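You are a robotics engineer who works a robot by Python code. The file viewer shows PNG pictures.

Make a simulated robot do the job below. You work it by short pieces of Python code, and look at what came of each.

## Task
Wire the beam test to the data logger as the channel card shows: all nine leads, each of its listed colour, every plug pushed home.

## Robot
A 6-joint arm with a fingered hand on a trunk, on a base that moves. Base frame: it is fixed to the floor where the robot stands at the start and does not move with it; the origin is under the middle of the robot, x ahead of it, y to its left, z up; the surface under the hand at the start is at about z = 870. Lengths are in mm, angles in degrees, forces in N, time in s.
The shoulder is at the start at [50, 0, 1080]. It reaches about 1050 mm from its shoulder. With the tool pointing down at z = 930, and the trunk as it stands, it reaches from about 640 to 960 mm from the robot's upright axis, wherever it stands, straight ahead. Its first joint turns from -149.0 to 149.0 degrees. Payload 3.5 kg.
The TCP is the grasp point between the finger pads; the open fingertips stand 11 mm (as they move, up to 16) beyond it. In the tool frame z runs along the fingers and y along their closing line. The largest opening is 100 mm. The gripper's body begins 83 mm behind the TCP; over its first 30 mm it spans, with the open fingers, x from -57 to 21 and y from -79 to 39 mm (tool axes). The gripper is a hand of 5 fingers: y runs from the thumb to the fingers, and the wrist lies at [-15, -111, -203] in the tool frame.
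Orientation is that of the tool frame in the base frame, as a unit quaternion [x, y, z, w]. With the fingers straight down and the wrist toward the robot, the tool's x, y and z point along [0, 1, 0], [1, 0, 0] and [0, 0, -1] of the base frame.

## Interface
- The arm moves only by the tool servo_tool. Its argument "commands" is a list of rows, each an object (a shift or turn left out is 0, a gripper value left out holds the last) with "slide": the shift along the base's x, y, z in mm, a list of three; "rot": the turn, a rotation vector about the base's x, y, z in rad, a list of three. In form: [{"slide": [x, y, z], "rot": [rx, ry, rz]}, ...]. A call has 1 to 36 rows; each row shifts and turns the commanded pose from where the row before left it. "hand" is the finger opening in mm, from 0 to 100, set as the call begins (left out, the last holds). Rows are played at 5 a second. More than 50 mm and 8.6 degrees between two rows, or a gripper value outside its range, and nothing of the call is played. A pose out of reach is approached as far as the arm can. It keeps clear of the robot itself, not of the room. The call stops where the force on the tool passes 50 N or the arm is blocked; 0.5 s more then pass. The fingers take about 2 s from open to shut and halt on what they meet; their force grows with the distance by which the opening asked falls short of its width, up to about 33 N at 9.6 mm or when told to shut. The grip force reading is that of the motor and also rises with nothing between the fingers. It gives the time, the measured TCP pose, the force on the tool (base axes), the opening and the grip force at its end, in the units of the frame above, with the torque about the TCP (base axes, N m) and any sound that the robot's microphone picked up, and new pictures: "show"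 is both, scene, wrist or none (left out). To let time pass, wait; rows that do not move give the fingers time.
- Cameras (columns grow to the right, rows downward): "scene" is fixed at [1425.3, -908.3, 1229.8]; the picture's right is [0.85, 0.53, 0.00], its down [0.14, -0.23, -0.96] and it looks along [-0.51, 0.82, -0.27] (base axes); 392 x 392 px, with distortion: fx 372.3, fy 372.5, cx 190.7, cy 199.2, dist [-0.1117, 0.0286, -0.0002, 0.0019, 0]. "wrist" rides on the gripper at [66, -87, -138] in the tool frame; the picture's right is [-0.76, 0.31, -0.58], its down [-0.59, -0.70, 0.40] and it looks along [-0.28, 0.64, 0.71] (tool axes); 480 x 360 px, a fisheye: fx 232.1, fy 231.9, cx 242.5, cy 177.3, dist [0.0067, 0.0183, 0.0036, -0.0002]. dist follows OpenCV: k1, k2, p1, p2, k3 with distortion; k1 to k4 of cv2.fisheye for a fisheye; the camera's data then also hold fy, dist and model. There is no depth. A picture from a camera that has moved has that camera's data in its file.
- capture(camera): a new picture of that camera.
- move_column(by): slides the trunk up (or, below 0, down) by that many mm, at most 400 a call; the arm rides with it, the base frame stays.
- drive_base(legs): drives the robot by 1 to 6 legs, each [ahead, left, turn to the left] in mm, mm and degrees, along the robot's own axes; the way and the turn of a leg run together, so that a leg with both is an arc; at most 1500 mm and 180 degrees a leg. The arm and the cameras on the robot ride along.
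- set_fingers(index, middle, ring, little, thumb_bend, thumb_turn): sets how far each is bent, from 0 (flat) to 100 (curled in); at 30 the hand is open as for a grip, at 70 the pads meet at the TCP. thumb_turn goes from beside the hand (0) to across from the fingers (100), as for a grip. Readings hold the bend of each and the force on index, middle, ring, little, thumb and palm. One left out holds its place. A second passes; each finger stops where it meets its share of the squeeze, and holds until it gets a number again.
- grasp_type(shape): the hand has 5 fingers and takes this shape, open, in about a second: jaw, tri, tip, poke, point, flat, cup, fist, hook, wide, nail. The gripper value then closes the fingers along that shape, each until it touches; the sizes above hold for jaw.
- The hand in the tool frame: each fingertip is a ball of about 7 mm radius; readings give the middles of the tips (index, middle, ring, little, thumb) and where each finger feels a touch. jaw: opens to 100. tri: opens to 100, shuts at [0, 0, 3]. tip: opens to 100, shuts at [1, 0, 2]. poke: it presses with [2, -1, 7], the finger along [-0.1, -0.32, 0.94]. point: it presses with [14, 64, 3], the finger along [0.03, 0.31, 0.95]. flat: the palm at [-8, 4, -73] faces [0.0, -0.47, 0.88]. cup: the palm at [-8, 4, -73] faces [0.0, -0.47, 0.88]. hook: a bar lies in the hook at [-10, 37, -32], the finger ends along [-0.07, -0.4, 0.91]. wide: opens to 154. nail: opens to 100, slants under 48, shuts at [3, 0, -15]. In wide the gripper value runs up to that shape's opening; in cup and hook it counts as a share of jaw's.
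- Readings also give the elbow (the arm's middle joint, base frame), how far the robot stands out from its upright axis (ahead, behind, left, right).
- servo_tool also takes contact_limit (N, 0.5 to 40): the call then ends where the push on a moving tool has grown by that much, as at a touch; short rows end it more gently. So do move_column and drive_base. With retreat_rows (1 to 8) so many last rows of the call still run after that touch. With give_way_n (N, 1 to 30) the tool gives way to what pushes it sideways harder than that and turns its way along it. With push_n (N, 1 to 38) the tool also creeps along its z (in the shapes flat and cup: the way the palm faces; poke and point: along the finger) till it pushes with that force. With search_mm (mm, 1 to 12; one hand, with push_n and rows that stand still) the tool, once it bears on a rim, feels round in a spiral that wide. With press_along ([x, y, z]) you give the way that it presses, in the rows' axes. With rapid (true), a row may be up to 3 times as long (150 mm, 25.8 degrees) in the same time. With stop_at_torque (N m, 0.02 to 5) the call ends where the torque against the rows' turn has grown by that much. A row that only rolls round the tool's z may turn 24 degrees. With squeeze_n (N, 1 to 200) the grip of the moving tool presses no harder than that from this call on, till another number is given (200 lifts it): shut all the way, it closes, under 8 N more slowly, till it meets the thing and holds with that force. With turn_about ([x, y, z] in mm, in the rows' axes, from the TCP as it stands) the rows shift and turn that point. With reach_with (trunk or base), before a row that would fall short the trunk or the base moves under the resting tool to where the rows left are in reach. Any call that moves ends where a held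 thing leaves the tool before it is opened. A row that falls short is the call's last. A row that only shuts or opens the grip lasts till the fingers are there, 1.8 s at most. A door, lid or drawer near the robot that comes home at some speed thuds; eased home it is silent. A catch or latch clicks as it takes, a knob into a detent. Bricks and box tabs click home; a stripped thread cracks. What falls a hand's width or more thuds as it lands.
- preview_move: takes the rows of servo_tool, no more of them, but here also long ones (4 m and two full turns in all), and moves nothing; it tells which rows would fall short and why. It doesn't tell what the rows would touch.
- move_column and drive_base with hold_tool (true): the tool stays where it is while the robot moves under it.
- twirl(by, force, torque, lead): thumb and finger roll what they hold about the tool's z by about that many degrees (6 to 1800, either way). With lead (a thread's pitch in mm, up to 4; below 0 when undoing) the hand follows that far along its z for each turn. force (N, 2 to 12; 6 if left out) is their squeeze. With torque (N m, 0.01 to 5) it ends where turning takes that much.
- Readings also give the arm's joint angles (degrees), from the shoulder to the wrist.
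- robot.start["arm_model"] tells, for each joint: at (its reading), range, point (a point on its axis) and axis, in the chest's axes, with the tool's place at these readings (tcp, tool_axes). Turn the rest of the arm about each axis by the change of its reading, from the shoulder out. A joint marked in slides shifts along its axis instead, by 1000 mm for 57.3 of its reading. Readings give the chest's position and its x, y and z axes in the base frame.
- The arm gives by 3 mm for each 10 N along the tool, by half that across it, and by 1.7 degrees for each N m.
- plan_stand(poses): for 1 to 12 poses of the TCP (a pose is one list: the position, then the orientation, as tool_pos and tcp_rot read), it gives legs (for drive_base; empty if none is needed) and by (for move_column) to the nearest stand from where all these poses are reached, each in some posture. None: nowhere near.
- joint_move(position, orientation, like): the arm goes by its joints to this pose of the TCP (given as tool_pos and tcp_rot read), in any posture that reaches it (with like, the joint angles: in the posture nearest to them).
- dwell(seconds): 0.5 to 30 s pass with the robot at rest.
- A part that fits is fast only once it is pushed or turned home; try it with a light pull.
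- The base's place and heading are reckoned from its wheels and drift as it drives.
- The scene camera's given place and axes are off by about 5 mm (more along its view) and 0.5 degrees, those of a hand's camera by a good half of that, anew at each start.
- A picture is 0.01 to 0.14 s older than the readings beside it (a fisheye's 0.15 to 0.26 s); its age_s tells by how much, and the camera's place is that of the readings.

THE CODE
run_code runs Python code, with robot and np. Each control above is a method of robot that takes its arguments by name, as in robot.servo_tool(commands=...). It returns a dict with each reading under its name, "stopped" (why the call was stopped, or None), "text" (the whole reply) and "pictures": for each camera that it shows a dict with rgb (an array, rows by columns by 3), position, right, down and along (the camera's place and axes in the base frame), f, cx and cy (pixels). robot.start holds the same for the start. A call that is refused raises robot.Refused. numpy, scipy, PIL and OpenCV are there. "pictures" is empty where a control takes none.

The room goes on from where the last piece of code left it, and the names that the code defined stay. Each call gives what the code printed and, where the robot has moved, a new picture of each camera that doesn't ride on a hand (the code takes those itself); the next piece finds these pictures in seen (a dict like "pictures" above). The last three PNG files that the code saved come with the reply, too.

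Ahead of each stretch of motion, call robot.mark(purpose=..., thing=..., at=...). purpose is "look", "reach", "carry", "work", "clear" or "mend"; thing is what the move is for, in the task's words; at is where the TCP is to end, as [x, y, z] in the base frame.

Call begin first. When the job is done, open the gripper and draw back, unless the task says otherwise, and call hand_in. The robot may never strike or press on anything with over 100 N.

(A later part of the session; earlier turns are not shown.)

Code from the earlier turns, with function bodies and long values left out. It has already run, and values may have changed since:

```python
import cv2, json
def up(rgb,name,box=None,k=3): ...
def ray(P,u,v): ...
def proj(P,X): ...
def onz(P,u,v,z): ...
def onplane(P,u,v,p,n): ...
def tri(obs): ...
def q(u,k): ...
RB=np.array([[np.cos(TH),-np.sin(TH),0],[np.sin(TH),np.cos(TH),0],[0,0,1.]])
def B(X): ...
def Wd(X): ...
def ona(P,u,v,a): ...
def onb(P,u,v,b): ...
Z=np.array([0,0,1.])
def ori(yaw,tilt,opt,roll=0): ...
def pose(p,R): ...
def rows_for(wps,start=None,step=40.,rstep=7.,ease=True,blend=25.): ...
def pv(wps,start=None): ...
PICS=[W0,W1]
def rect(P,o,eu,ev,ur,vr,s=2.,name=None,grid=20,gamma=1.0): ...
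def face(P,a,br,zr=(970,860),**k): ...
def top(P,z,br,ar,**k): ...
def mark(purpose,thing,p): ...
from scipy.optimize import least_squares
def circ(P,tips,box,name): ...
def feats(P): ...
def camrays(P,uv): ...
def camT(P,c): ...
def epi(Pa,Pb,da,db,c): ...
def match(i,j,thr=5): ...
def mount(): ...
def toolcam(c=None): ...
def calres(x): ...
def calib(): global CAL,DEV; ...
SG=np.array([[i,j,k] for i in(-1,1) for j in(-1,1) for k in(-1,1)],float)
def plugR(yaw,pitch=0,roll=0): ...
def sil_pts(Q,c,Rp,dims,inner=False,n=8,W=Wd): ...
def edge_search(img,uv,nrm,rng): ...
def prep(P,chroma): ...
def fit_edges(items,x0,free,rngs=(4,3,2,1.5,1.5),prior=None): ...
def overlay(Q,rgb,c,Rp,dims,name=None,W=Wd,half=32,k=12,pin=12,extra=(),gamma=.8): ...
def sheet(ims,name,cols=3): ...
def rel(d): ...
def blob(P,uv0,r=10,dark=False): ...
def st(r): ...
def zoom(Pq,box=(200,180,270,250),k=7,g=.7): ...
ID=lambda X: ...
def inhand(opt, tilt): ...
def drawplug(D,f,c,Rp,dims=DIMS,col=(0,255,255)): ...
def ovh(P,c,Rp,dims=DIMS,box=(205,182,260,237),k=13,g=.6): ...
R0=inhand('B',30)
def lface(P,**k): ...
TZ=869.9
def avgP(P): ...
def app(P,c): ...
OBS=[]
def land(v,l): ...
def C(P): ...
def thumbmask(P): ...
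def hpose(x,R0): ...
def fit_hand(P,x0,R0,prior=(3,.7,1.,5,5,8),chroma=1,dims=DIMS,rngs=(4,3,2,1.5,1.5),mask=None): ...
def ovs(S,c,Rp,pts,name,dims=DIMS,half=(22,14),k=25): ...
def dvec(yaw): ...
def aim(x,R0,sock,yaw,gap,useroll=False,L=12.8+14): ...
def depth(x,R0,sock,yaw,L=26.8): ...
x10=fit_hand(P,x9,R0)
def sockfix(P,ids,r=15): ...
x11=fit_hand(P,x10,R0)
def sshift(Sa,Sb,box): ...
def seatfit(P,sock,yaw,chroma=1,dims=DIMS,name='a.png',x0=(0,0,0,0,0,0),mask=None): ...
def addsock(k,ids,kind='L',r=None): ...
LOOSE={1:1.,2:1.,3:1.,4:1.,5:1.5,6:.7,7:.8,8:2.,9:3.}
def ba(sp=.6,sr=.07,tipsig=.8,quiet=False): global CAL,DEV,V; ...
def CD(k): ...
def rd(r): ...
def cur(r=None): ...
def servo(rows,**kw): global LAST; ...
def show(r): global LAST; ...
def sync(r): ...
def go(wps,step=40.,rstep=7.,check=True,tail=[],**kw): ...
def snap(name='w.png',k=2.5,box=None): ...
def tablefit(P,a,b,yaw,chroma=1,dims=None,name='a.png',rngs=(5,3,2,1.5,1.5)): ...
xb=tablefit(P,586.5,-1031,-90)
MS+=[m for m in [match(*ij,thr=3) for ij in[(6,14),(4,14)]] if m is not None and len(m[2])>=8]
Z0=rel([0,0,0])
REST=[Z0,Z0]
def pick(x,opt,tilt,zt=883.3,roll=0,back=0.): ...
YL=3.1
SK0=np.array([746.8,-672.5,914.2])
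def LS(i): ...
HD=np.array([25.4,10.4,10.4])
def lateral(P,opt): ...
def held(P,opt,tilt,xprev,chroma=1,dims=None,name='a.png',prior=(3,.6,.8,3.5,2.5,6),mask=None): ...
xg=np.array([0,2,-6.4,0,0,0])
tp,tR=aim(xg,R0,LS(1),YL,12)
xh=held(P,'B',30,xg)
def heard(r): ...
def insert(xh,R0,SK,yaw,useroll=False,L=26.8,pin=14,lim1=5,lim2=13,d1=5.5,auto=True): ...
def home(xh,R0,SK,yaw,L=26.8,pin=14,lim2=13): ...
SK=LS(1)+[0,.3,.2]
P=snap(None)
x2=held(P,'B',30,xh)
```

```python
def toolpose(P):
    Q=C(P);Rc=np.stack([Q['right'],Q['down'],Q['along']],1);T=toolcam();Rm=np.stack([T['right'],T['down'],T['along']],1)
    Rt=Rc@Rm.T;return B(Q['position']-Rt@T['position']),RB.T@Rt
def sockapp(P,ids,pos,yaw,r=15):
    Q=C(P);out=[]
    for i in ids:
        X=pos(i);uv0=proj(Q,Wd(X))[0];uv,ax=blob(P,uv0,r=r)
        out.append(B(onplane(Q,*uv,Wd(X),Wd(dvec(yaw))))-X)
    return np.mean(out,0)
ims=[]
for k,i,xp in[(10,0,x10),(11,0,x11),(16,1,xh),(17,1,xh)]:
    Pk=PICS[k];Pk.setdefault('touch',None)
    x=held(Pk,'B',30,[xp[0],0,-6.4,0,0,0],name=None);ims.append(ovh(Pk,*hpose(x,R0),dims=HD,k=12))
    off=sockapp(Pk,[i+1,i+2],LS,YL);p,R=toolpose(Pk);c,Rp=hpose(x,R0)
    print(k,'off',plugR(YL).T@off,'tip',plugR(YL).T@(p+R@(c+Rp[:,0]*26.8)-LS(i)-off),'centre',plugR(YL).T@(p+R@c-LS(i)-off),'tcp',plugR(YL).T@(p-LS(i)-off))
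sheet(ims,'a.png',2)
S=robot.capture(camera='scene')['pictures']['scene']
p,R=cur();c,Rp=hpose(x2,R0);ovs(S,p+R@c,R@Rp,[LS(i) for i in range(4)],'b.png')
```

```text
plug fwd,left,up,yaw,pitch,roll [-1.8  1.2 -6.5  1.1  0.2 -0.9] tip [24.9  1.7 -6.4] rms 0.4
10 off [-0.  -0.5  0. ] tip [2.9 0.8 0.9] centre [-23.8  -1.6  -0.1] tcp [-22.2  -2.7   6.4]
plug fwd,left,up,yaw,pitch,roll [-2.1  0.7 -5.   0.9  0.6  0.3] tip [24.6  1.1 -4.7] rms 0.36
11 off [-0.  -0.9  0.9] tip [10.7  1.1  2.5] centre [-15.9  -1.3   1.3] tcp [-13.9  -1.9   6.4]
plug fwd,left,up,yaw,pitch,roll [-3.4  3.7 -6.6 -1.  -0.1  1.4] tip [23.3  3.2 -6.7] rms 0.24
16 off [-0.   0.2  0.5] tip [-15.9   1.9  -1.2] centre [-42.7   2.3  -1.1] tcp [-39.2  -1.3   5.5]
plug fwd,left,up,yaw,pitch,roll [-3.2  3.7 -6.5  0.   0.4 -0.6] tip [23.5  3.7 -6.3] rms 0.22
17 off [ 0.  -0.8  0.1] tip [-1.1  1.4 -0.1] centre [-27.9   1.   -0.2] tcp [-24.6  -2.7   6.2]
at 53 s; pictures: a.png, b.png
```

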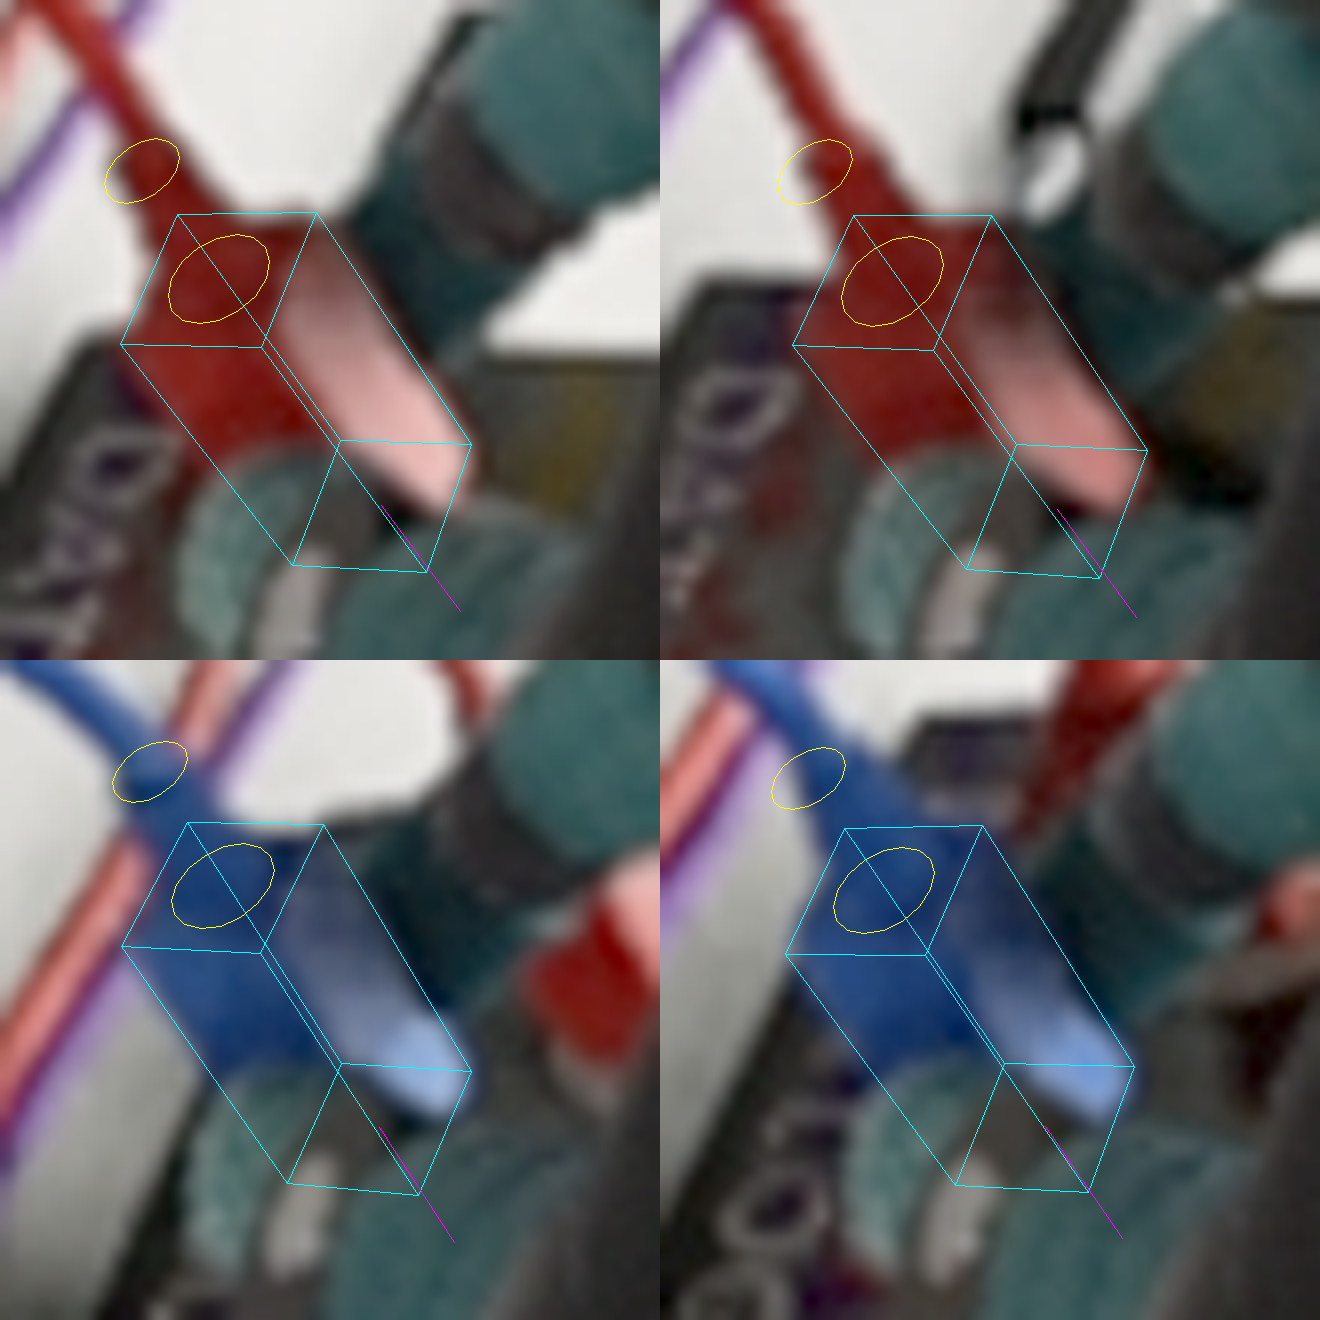

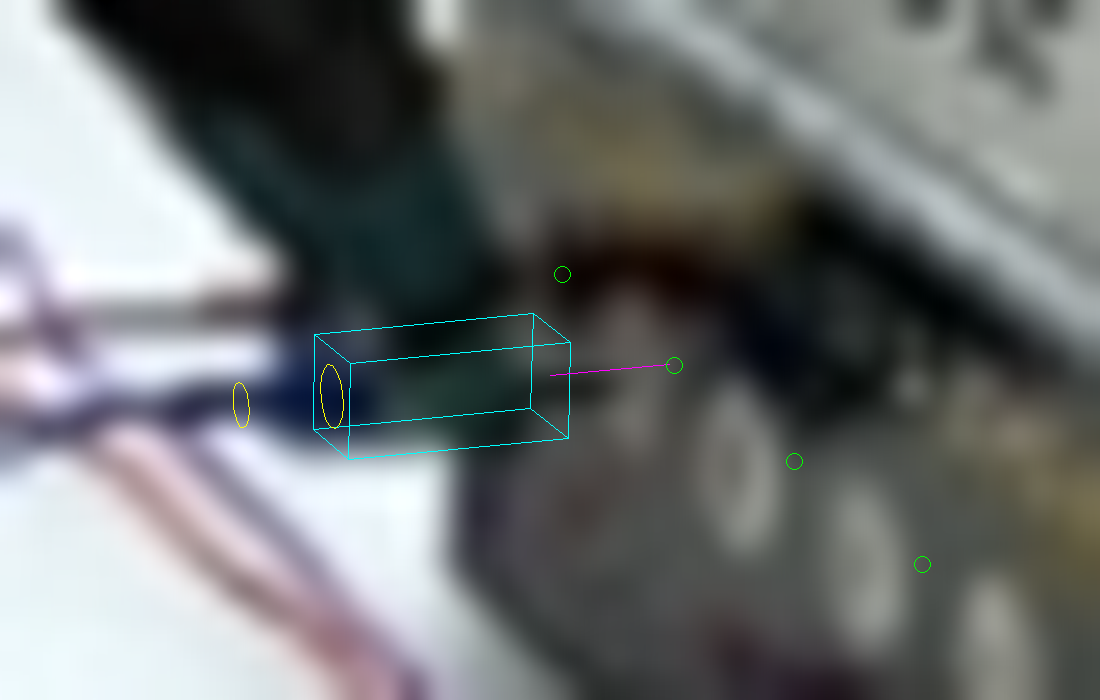

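```python
def fit_edges(items,x0,free,rngs=(4,3,2,1.5,1.5),prior=None,xp=None,cone=(3.4,2.5,10.3)):
    x=np.array(x0,float);free=np.array(free);xp=np.array(x0 if xp is None else xp,float)
    for rng in rngs:
        obs=[]
        for Q,img,f,W,mask in items:
            c,Rp,dims=f(x);sp=sil_pts(Q,c,Rp,dims,W=W);U=np.array([s[0] for s in sp]);T=np.eye(3)[[s[1] for s in sp]];Lc=U*dims/2
            if cone:
                cam=Rp.T@((B(Q['position']) if W is Wd else np.array(Q['position']))-c);nv=np.array([0,-cam[2],cam[1]]);nv/=np.linalg.norm(nv)
                hull=cv2.convexHull(proj(Q,W(c+(SG*dims/2)@Rp.T)).astype(np.float32))
                for t in np.linspace(.15,.92,8):
                    for s in(-1,1):
                        pt=np.array([-dims[0]/2-t*cone[2],0,0])+s*nv*(cone[0]+(cone[1]-cone[0])*t)
                        if cv2.pointPolygonTest(hull,tuple(map(float,proj(Q,W(c+Rp@pt))[0])),True)<-1.2:
                            Lc=np.vstack([Lc,pt]);T=np.vstack([T,[1,0,0]]);U=np.vstack([U,[np.nan]*3])
            X=c+Lc@Rp.T;uv=proj(Q,W(X));t=proj(Q,W(X+T@Rp.T*.5))-uv;t/=np.linalg.norm(t,axis=1,keepdims=True);n=np.stack([-t[:,1],t[:,0]],1)
            ok=(uv[:,0]>3)&(uv[:,0]<476)&(uv[:,1]>3)&(uv[:,1]<356)
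            if mask is not None: ok&=mask[np.clip(uv[:,1].round().astype(int),0,359),np.clip(uv[:,0].round().astype(int),0,479)]>0
            d,g=edge_search(img,uv,n,rng);obs.append((U[ok],Lc[ok],(uv+n*d[:,None])[ok],n[ok],np.minimum(g[ok]/np.median(g[ok]),1)))
        def res(y):
            xx=x.copy();xx[free]=y;e=[]
            for (Q,img,f,W,mask),(U,Lc,tg,n,w) in zip(items,obs):
                c,Rp,dims=f(xx);LL=np.where(np.isnan(U),Lc,U*dims/2);e.append(w*np.sum((proj(Q,W(c+LL@Rp.T))-tg)*n,1))
            if prior is not None: e.append(((xx-xp)/np.array(prior))[free])
            return np.concatenate(e)
        s=least_squares(res,x[free],loss='soft_l1',f_scale=.5);x[free]=s.x
    return x,float(np.sqrt(np.mean(s.fun**2)))
ims=[]
for k,i in[(10,0),(11,0),(16,1),(17,1)]:
    Pk=PICS[k]
    x=held(Pk,'B',30,[-2,0,-6.4,0,0,0],name=None);ims.append(ovh(Pk,*hpose(x,R0),dims=HD,k=12))
    off=sockapp(Pk,[i+1,i+2],LS,YL);p,R=toolpose(Pk);c,Rp=hpose(x,R0)
    print(k,'tip',plugR(YL).T@(p+R@(c+Rp[:,0]*26.8)-LS(i)-off))
sheet(ims,'a.png',2)
d=dvec(YL);eL=dvec(YL+90)
r=servo([rel(-d*2.5),rel(-d*.5+[0,0,1.9]-eL*.5)]+[rel(d*1.4)]*7,contact_limit=5);show(r);print(depth(xh,R0,SK,YL))
```

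```text
plug fwd,left,up,yaw,pitch,roll [-2.   1.3 -6.5  0.1  0.  -0.6] tip [24.7  1.3 -6.4] rms 0.42
10 tip [2.7 0.4 0.8]
plug fwd,left,up,yaw,pitch,roll [-2.4  0.7 -5.  -2.1 -0.3  0.4] tip [24.3 -0.2 -5.1] rms 0.49
11 tip [10.5 -0.2  2.1]
plug fwd,left,up,yaw,pitch,roll [-3.2  3.7 -6.6 -0.8  0.1  1.4] tip [23.5  3.3 -6.6] rms 0.22
16 tip [-15.7   2.   -1.1]
plug fwd,left,up,yaw,pitch,roll [-3.2  3.8 -6.5 -3.8 -1.1  0.1] tip [23.5  2.  -7. ] rms 0.35
17 tip [-1.1 -0.3 -0.8]
t 55.1 tcp [ 730.8 -713.2  921.3] F [-3.6  0.1  0.6] open 11.4 ff [18.2, 0.0, 0.1, 0.0, 18.7, 0.1] [] 
[ 5.8 -1.2  0.7]
at 55 s; pictures: scene, a.png
```

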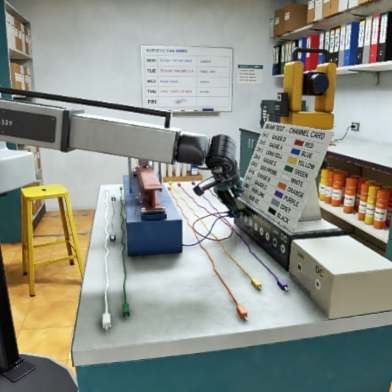

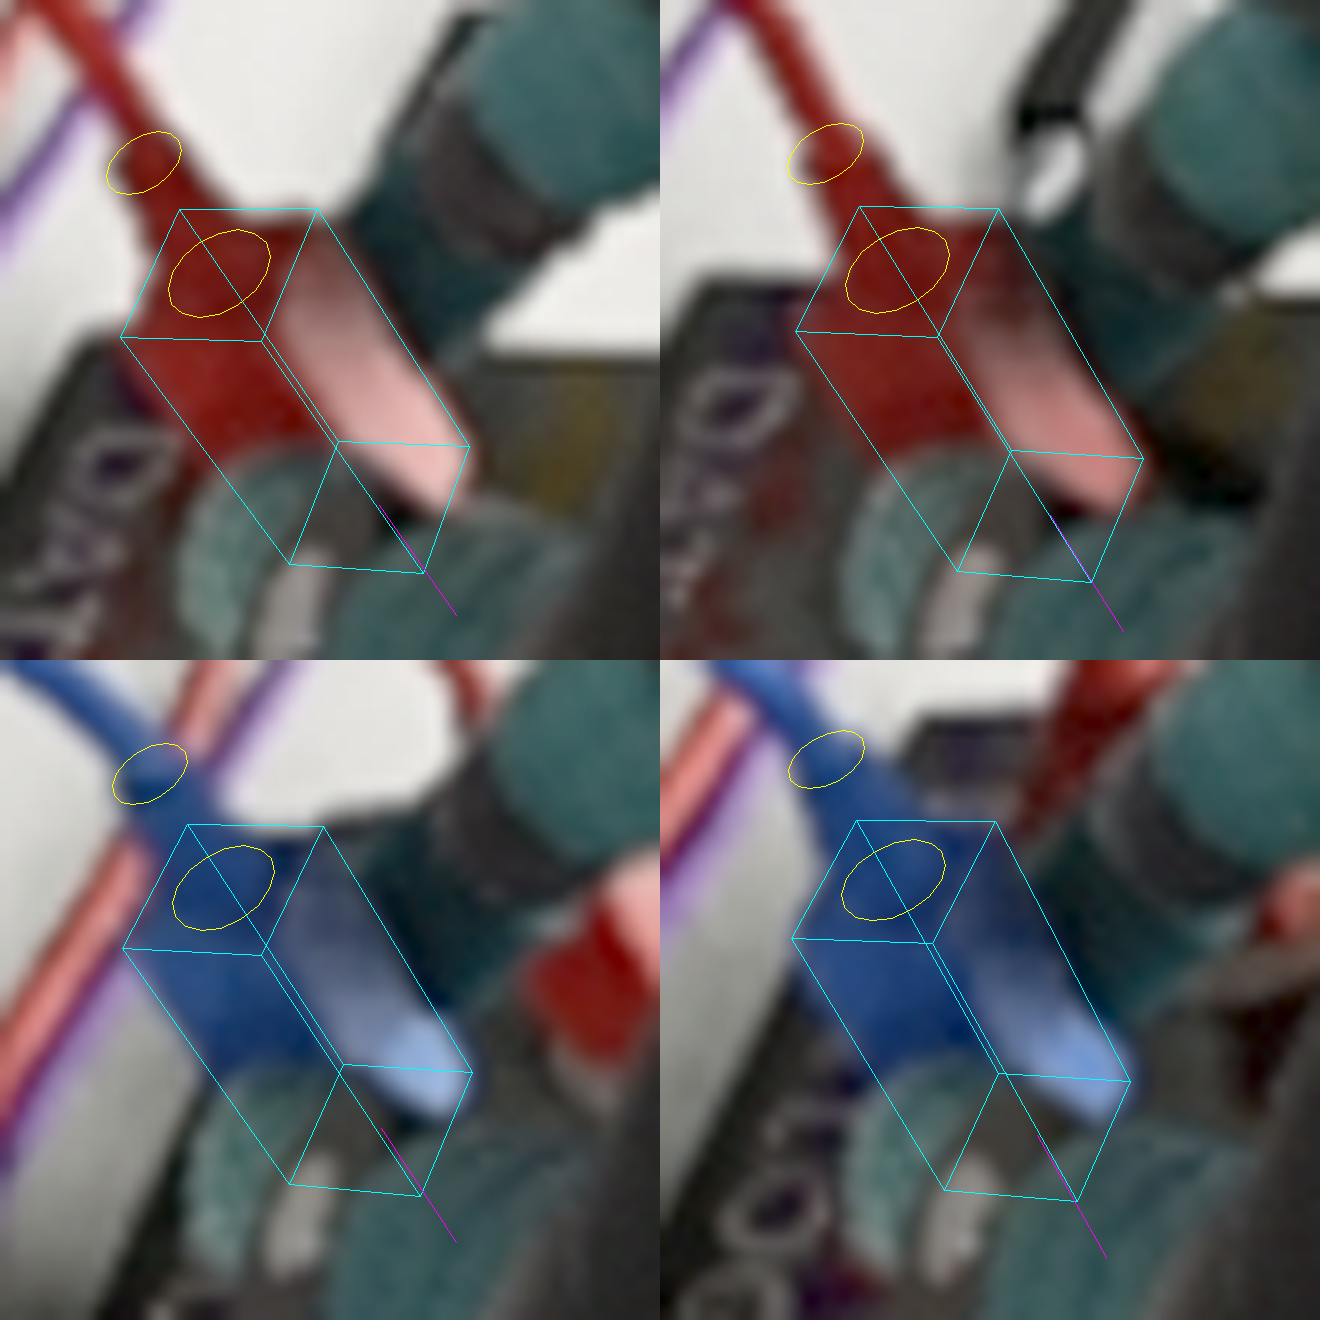

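```python
r=home(xh,R0,SK,YL)
P=snap(None);x2=held(P,'B',30,xh)
def relcheck(P,x,R0,i,pos,yaw,ids,L=26.8):
    off=sockapp(P,ids,pos,yaw);p,R=toolpose(P);c,Rp=hpose(x,R0)
    t=plugR(yaw).T@(p+R@(c+Rp[:,0]*L)-pos(i)-off);print('tip vs socket',t,'off',plugR(yaw).T@off,'tcp',plugR(yaw).T@(p-pos(i)-off));return t,off
relcheck(P,x2,R0,1,LS,YL,[2,3]);
```

```text
t 57.2 tcp [ 737.5 -711.4  922.7] F [-3.6 -0.2  0.7] open 11.4 ff [18.3, 0.0, 0.0, 0.0, 19.4, 0.0] ['heard: snap'] STOP: stopped in row 8: the force on the tool changed by as much as was asked; the commanded pos
depth [12.1 -0.6  1.5] F [-3.6 -0.   0.7]
pic 18
plug fwd,left,up,yaw,pitch,roll [-3.   3.2 -6.3 -2.1  0.1 -0.4] tip [23.6  2.3 -6.2] rms 0.33
tip vs socket [11.5 -1.1  0.9] off [ 0.  -0.2  1.4] tcp [-12.2  -3.8   7.3]
at 57 s; pictures: scene, a.png
```

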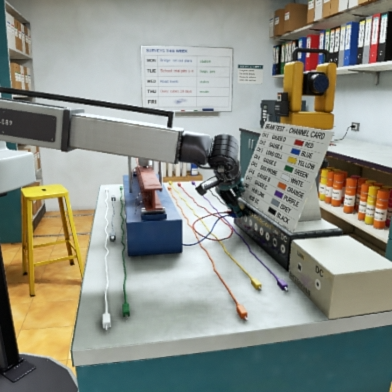

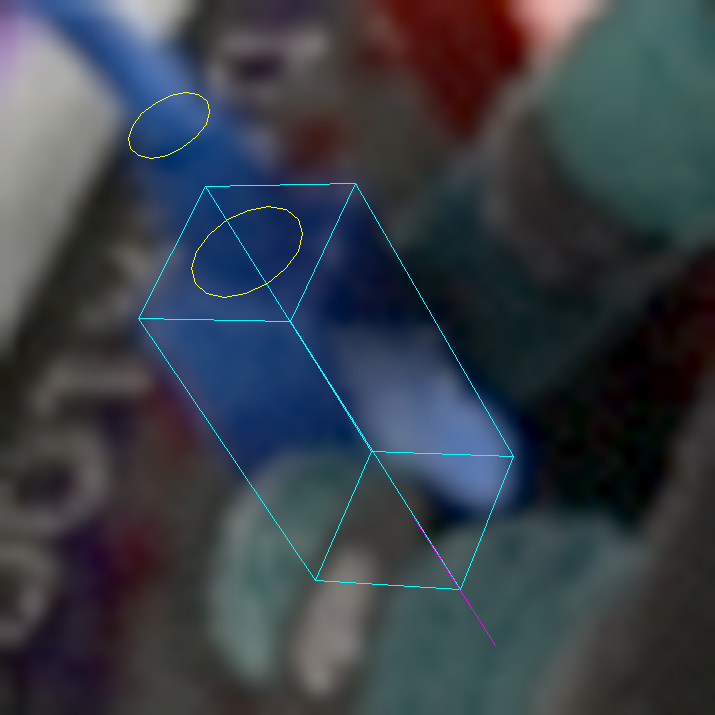

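```python
def release(thing,hand=24):
    p,R=cur();mark('clear',thing,p+[0,0,40]);r=servo([Z0],hand=hand);show(r);return cur()
p,R=release('blue plug in CH 2')
mark('reach','yellow lead, logger-end plug',[675,-1027,882])
r=go([(p+[-8,0,45],R),([705,-770,990],ori(-8,30,'B')),([680,-960,980],ori(-75,30,'B')),([674.5,-1025,915],ori(-88,30,'B'))],tail=REST)
P=snap();xb=tablefit(P,675.2,-1027,-88,dims=HD+[0,.3,.3])
```

```text
t 58.7 tcp [ 736.5 -712.   922.6] F [ 0.2  0.4 -0.5] open 25.4 ff [0.1, 0.1, 0.1, 0.1, 0.0, 0.0] [] 
t 62.6 tcp [  673.8 -1025.1   915.6] F [1.1 0.3 0.1] open 25.0 ff [0.1, 0.1, 0.0, 0.0, 0.0, 0.0] [] 
pic 19
plug on bench [  673.5 -1027.3   -87.6] 0.16
at 63 s; pictures: scene, w.png, a.png
```

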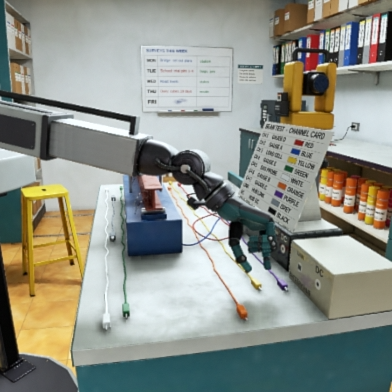

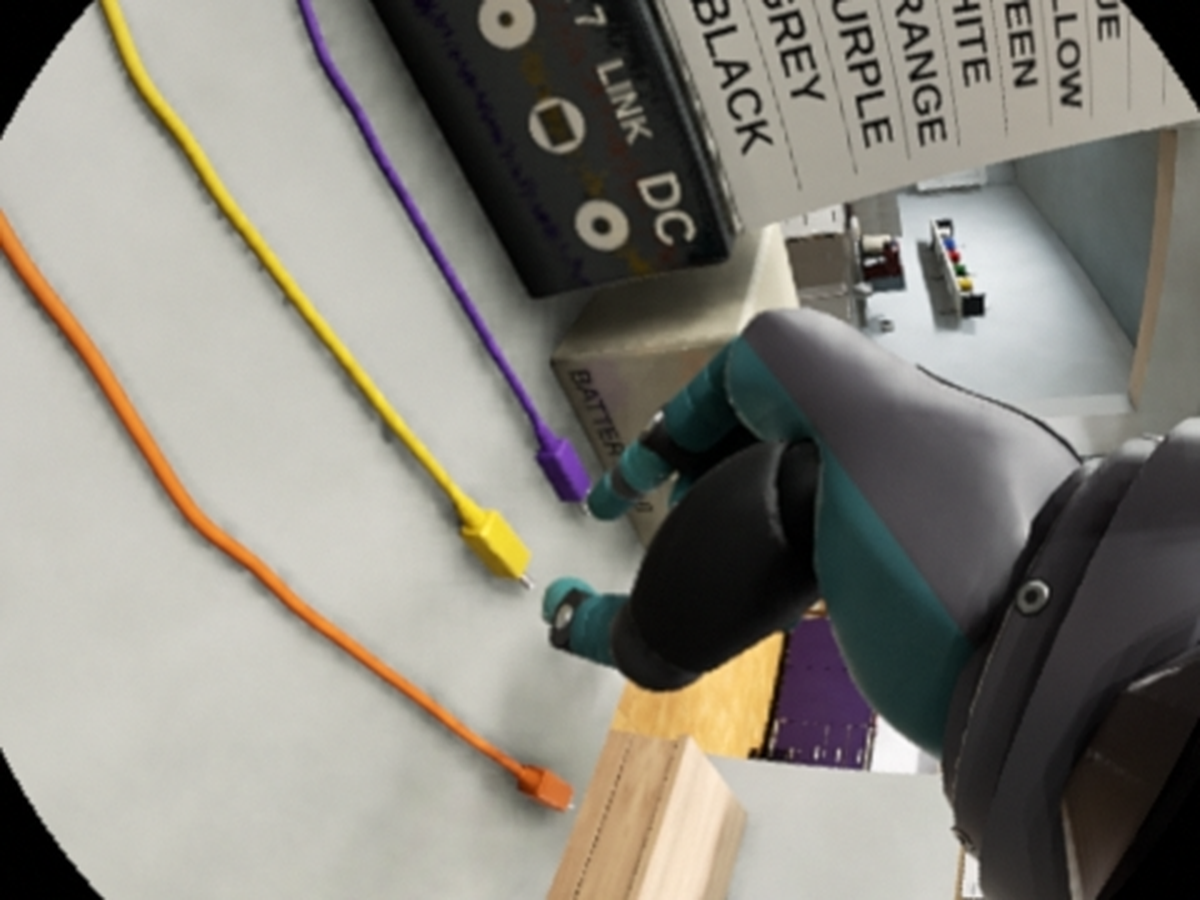

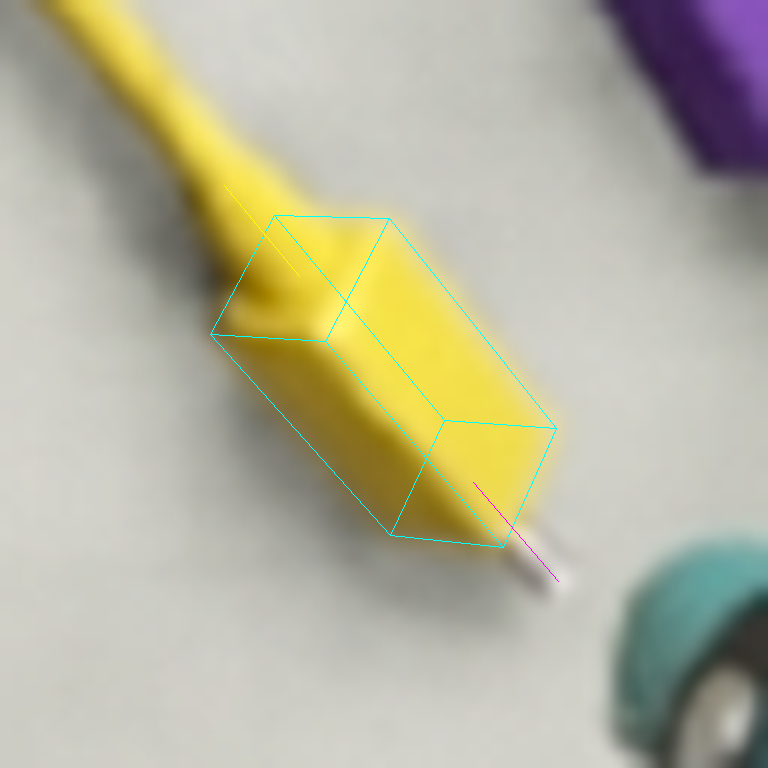

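```python
addsock(19,[7,8]);addsock(16,[2,3]);addsock(17,[2,3]);addsock(18,[2,3])
ba(quiet=True);print([np.round(land(V,('L',i))-LS(i),1).tolist() for i in (0,2,4,6,8)])
r=pick(xb,'B',30,back=1.5)
xg=np.array([-.5,2,-6.4,0,0,0])
tp,tR=aim(xg,R0,LS(2)+[0,0,1],YL,10)
mark('carry','yellow lead to logger CH 3',tp)
r=go([([675,-1020,925],ori(-86,30,'B')),([680,-900,985],ori(-50,30,'B')),([702,-765,962],ori(-3,30,'B')),(tp,tR)],tail=REST)
P=snap();xh=held(P,'B',30,xg);print(P['tips'][0],P['tips'][4],P['touch']);t,off=relcheck(P,xh,R0,2,LS,YL,[3,4])
```

```text
19 L 7 [-0.3  1.4] [21. 23.]
19 L 8 [-0.5  1.3] [18.6 21.9]
16 L 2 [ 0.8 -0.6] [19.1 22.7]
16 L 3 [ 0.8 -0.6] [21.2 23.9]
17 L 2 [-0.2  0.3] [19.3 24. ]
17 L 3 [-0.1  0.1] [22.  25.3]
18 L 2 [ 1.3 -0.1] [19.2 25. ]
18 L 3 [ 1.6 -0.4] [22.1 26.5]
cost 513.7 cal [1.61, -0.27, -3.3, -0.74, -0.34, 0.24] [0.43, 0.52, 0.41, 0.15, 0.11, 0.09]
{'La': 749.15, 'Lb': -672.09, 'Ly': 2.9, 'Lp': 34.53, 'Lz': 913.15, 'L7': 246.8, 'L8': 286.42, 'Ra': 435.89, 'Rb': -339.4, 'Ry': -0.52, 'Rp': 71.91, 'Rz': 913.26, 'bluea': 586.1, 'blueb': -1030.52, 'purplea': 724.75, 'purpleb': -1040.68, 'orangea': 614.26, 'orangeb': -1116.26, 'reda': 689.63, 'redb': -1110.81}
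[[2.4, 0.4, -1.1], [2.1, 0.2, -1.1], [1.9, 0.0, -1.1], [1.7, -0.1, -1.1], [1.4, -0.3, -1.1]]
t 63.7 tcp [  673.9 -1025.9   883.7] F [0.1 0.2 0.2] open 25.0 ff [0.0, 0.1, 0.0, 0.1, 0.0, 0.0] [] 
t 66.2 tcp [  672.6 -1025.6   882.5] F [-0.5  0.3 -0.4] open 9.5 ff [17.6, 0.0, 0.1, 0.0, 17.7, 0.0] [] 
[0.7, 14.1, 3.7] [0.3, -7.7, 2.5] [[1.3, 10.0, 3.1], None, None, None, [0.9, -1.7, 1.5]]
t 69.9 tcp [ 714.5 -745.3  920.9] F [-0.3  0.1 -0.1] open 8.8 ff [18.3, 0.0, 0.0, 0.1, 18.4, 0.0] [] 
pic 20
plug fwd,left,up,yaw,pitch,roll [-0.4  3.9 -5.4  2.2  0.7 -1.6] tip [26.3  5.  -5.1] rms 0.49
[0.7, 14.1, 3.7] [0.3, -7.7, 2.5] [[0.3, 9.8, 3.1], None, None, None, [1.4, -1.9, 2.1]]
tip vs socket [-10.4   3.1   2.4] off [-0.   0.1 -0.2] tcp [-36.7  -2.    7.7]
at 70 s; pictures: scene, w.png, a.png
```

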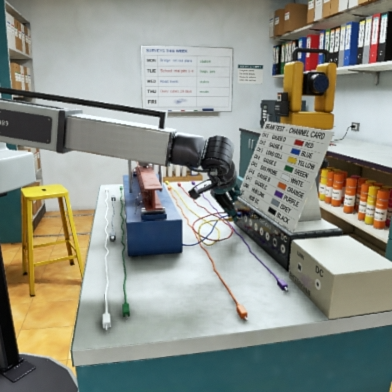

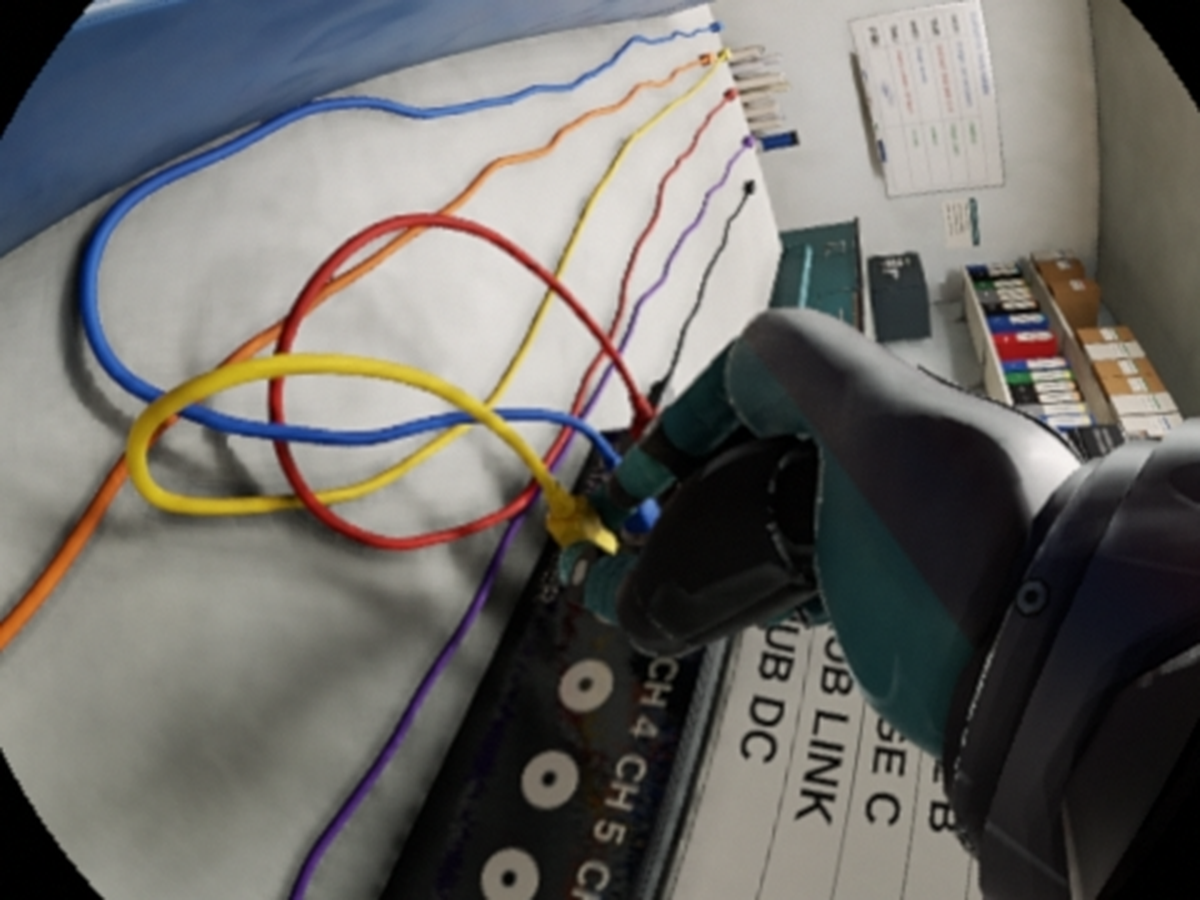

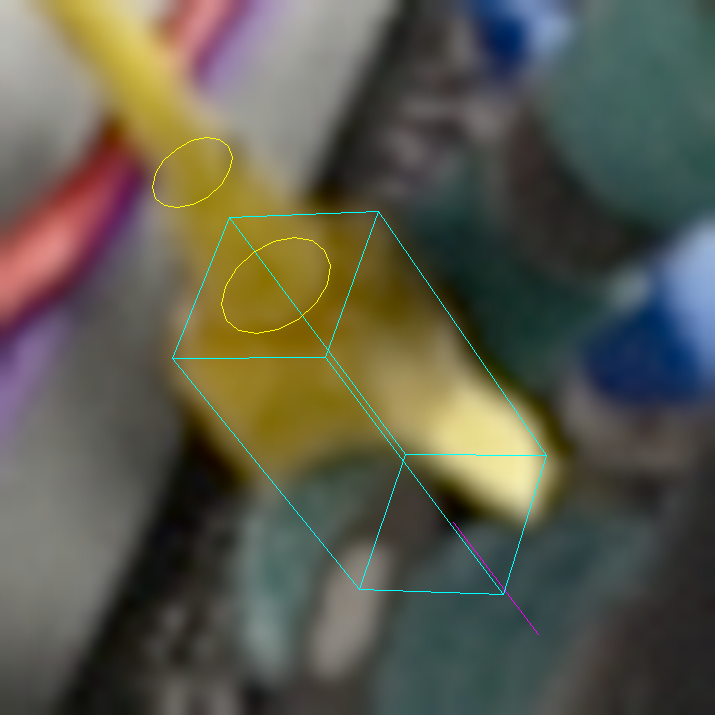

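```python
def target(P,i,off,pos=LS,yaw=None,bias=(-.3,1.2)):
    yaw=YL if yaw is None else yaw
    # socket as seen in this picture, expressed against my running estimate of the tool pose
    p,R=toolpose(P);pe,Re=cur()
    return pos(i)+off+(pe-p)*.7+dvec(yaw+90)*bias[0]+Z*bias[1]
SK=target(P,2,off);print(SK-LS(2))
mark('work','yellow plug into logger CH 3',aim(xh,R0,SK,YL,-13)[0])
r=insert(xh,R0,SK,YL,lim1=6)
P=snap(None);x2=held(P,'B',30,xh);relcheck(P,x2,R0,2,LS,YL,[3,4]);
```

```text
[ 0.3 -0.3  0.7]
t 72.1 tcp [ 728.7 -746.6  921. ] F [-3.   0.1  1. ] open 7.0 ff [18.1, 0.0, 0.0, 0.0, 18.8, 0.0] [] 
depth [4.8 0.1 0.3] F [-3.   0.3  1. ]
t 74.9 tcp [ 737.3 -745.9  922.1] F [-7.2 -1.7  2. ] open 6.5 ff [20.1, 0.1, 0.0, 0.1, 21.7, 0.0] ['heard: snap'] STOP: stopped in row 12: the force on the tool changed by as much as was asked; the commanded po
depth [12.6  0.6  1.6] F [-7.2 -1.3  2. ]
pic 21
plug fwd,left,up,yaw,pitch,roll [-3.6  3.1 -5.6  1.6  3.2 -1.1] tip [23.   3.8 -4.1] rms 0.58
tip vs socket [10.  -1.2  3. ] off [-0.   0.6  0.7] tcp [-13.2  -4.3   7.5]
at 75 s; pictures: scene, a.png
```

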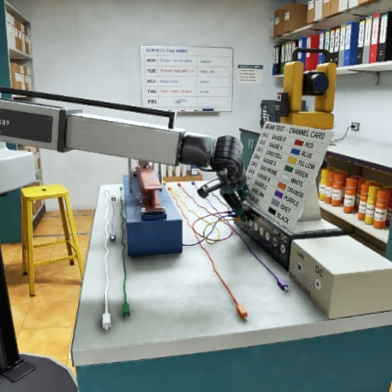

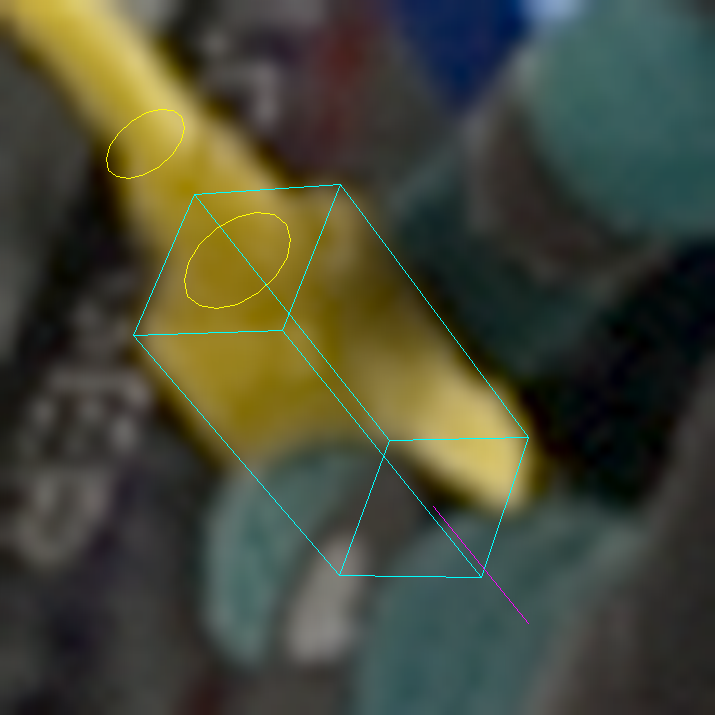

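```python
p,R=release('yellow plug in CH 3')
mark('reach','green lead, logger-end plug',[419,-1070,882])
r=go([(p+[-8,0,50],R),([700,-810,1000],ori(-10,30,'B')),([520,-1030,985],ori(-78,30,'B')),([419,-1068,915],ori(-90,30,'B'))],tail=REST)
P=snap();xb=tablefit(P,419,-1071,-90,dims=HD+[0,.3,.3],rngs=(7,4,2,1.5,1.5))
```

```text
t 77.9 tcp [ 736.6 -745.7  919.9] F [ 0.3 -0.1  0. ] open 25.1 ff [0.0, 0.0, 0.0, 0.0, 0.0, 0.0] [] 
t 82.6 tcp [  422.2 -1068.9   913.7] F [-0.6 -0.3 -0.2] open 25.0 ff [0.0, 0.1, 0.0, 0.0, 0.0, 0.1] [] 
pic 22
plug on bench [  419.6 -1073.1   -91.3] 0.2
at 83 s; pictures: scene, w.png, a.png
```

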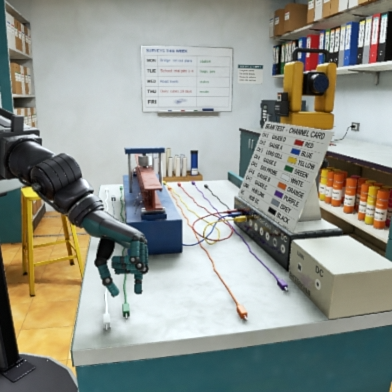

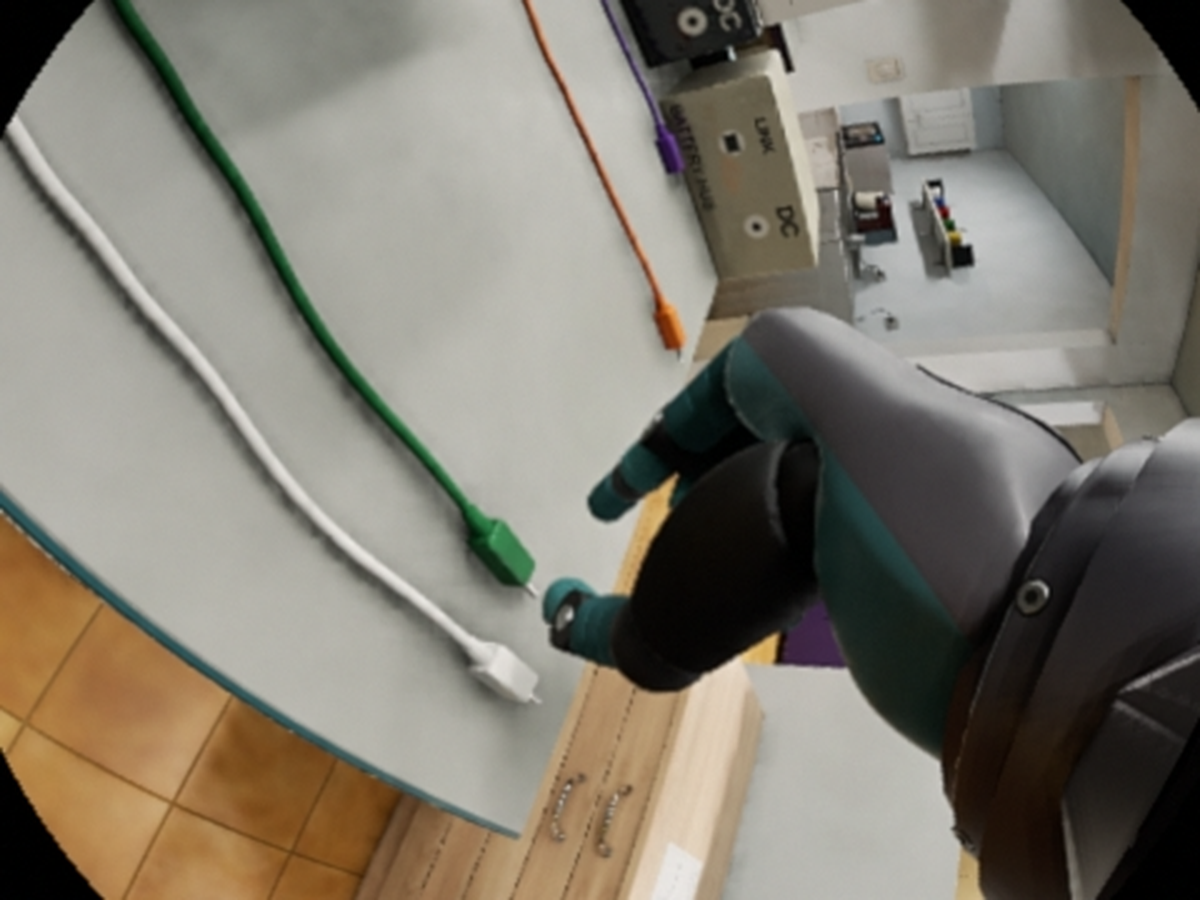

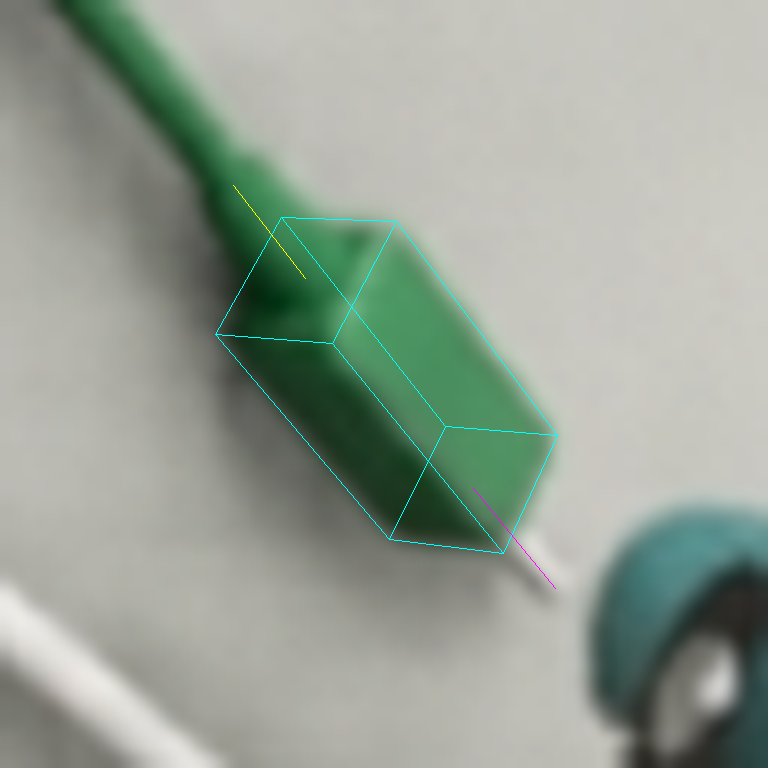

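```python
def pick(x,opt,tilt,zt=883.3,roll=0,back=1.5,side=2.0):
    d=dvec(x[2]);lf=dvec(x[2]+90);ysg=1 if opt=='B' else -1
    tg=np.array([x[0],x[1],zt])-d*back-lf*ysg*side
    r=go([(tg,ori(x[2],tilt,opt,roll))],step=16)
    if r['stopped']: raise RuntimeError('stopped')
    r=servo([Z0]*2,hand=0,squeeze_n=20,push_n=2,press_along=[0,0,-1]);show(r);print(r['fingertips'][0],r['fingertips'][4],r.get('touch'))
    if not(3.5<r['opening']<22) or min(r['finger forces'][0],r['finger forces'][4])<4: raise RuntimeError('grip?')
    return r
r=pick(xb,'B',30,side=1)
xg=np.array([-.5,3,-6.2,0,0,0])
tp,tR=aim(xg,R0,LS(3)+[0,0,1],YL,10)
mark('carry','green lead to logger CH 4',tp)
r=go([([428,-1068,918],ori(-88,30,'B')),([560,-1020,940],ori(-60,30,'B')),([675,-900,962],ori(-20,30,'B')),([706,-800,958],ori(-2,30,'B')),(tp,tR)],tail=REST)
P=snap();xh=held(P,'B',30,xg);print(P['tips'][0],P['tips'][4],P['touch']);t,off=relcheck(P,xh,R0,3,LS,YL,[4,5])
```

```text
t 83.9 tcp [  418.1 -1069.4   882.9] F [-0.4  0.3 -0.4] open 25.0 ff [0.1, 0.0, 0.0, 0.0, 0.0, 0.0] [] 
t 86.2 tcp [  417.  -1068.3   882.7] F [-0.1  0.4  1.8] open 6.3 ff [19.0, 0.0, 0.0, 0.1, 19.0, 0.1] [] 
[1.1, 11.4, 2.9] [-1.0, -8.6, 1.9] [[1.7, 7.2, 3.4], None, None, None, [-0.5, -4.7, 1.7]]
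t 90.0 tcp [ 716.8 -782.5  922.9] F [-0.9  0.3  0.8] open 4.6 ff [18.2, 0.0, 0.0, 0.0, 18.5, 0.0] [] 
pic 23
plug fwd,left,up,yaw,pitch,roll [-2.6  1.4 -6.7  0.2  1.3  0.7] tip [24.1  1.5 -6.1] rms 0.48
[1.1, 11.4, 2.9] [1.0, -9.0, 2.8] [[1.5, 7.1, 2.2], None, None, None, [1.2, -4.9, 2.8]]
tip vs socket [-12.1  -3.9   0.7] off [-0.   0.3  0.6] tcp [-36.3  -5.4   6.8]
at 90 s; pictures: scene, w.png, a.png
```

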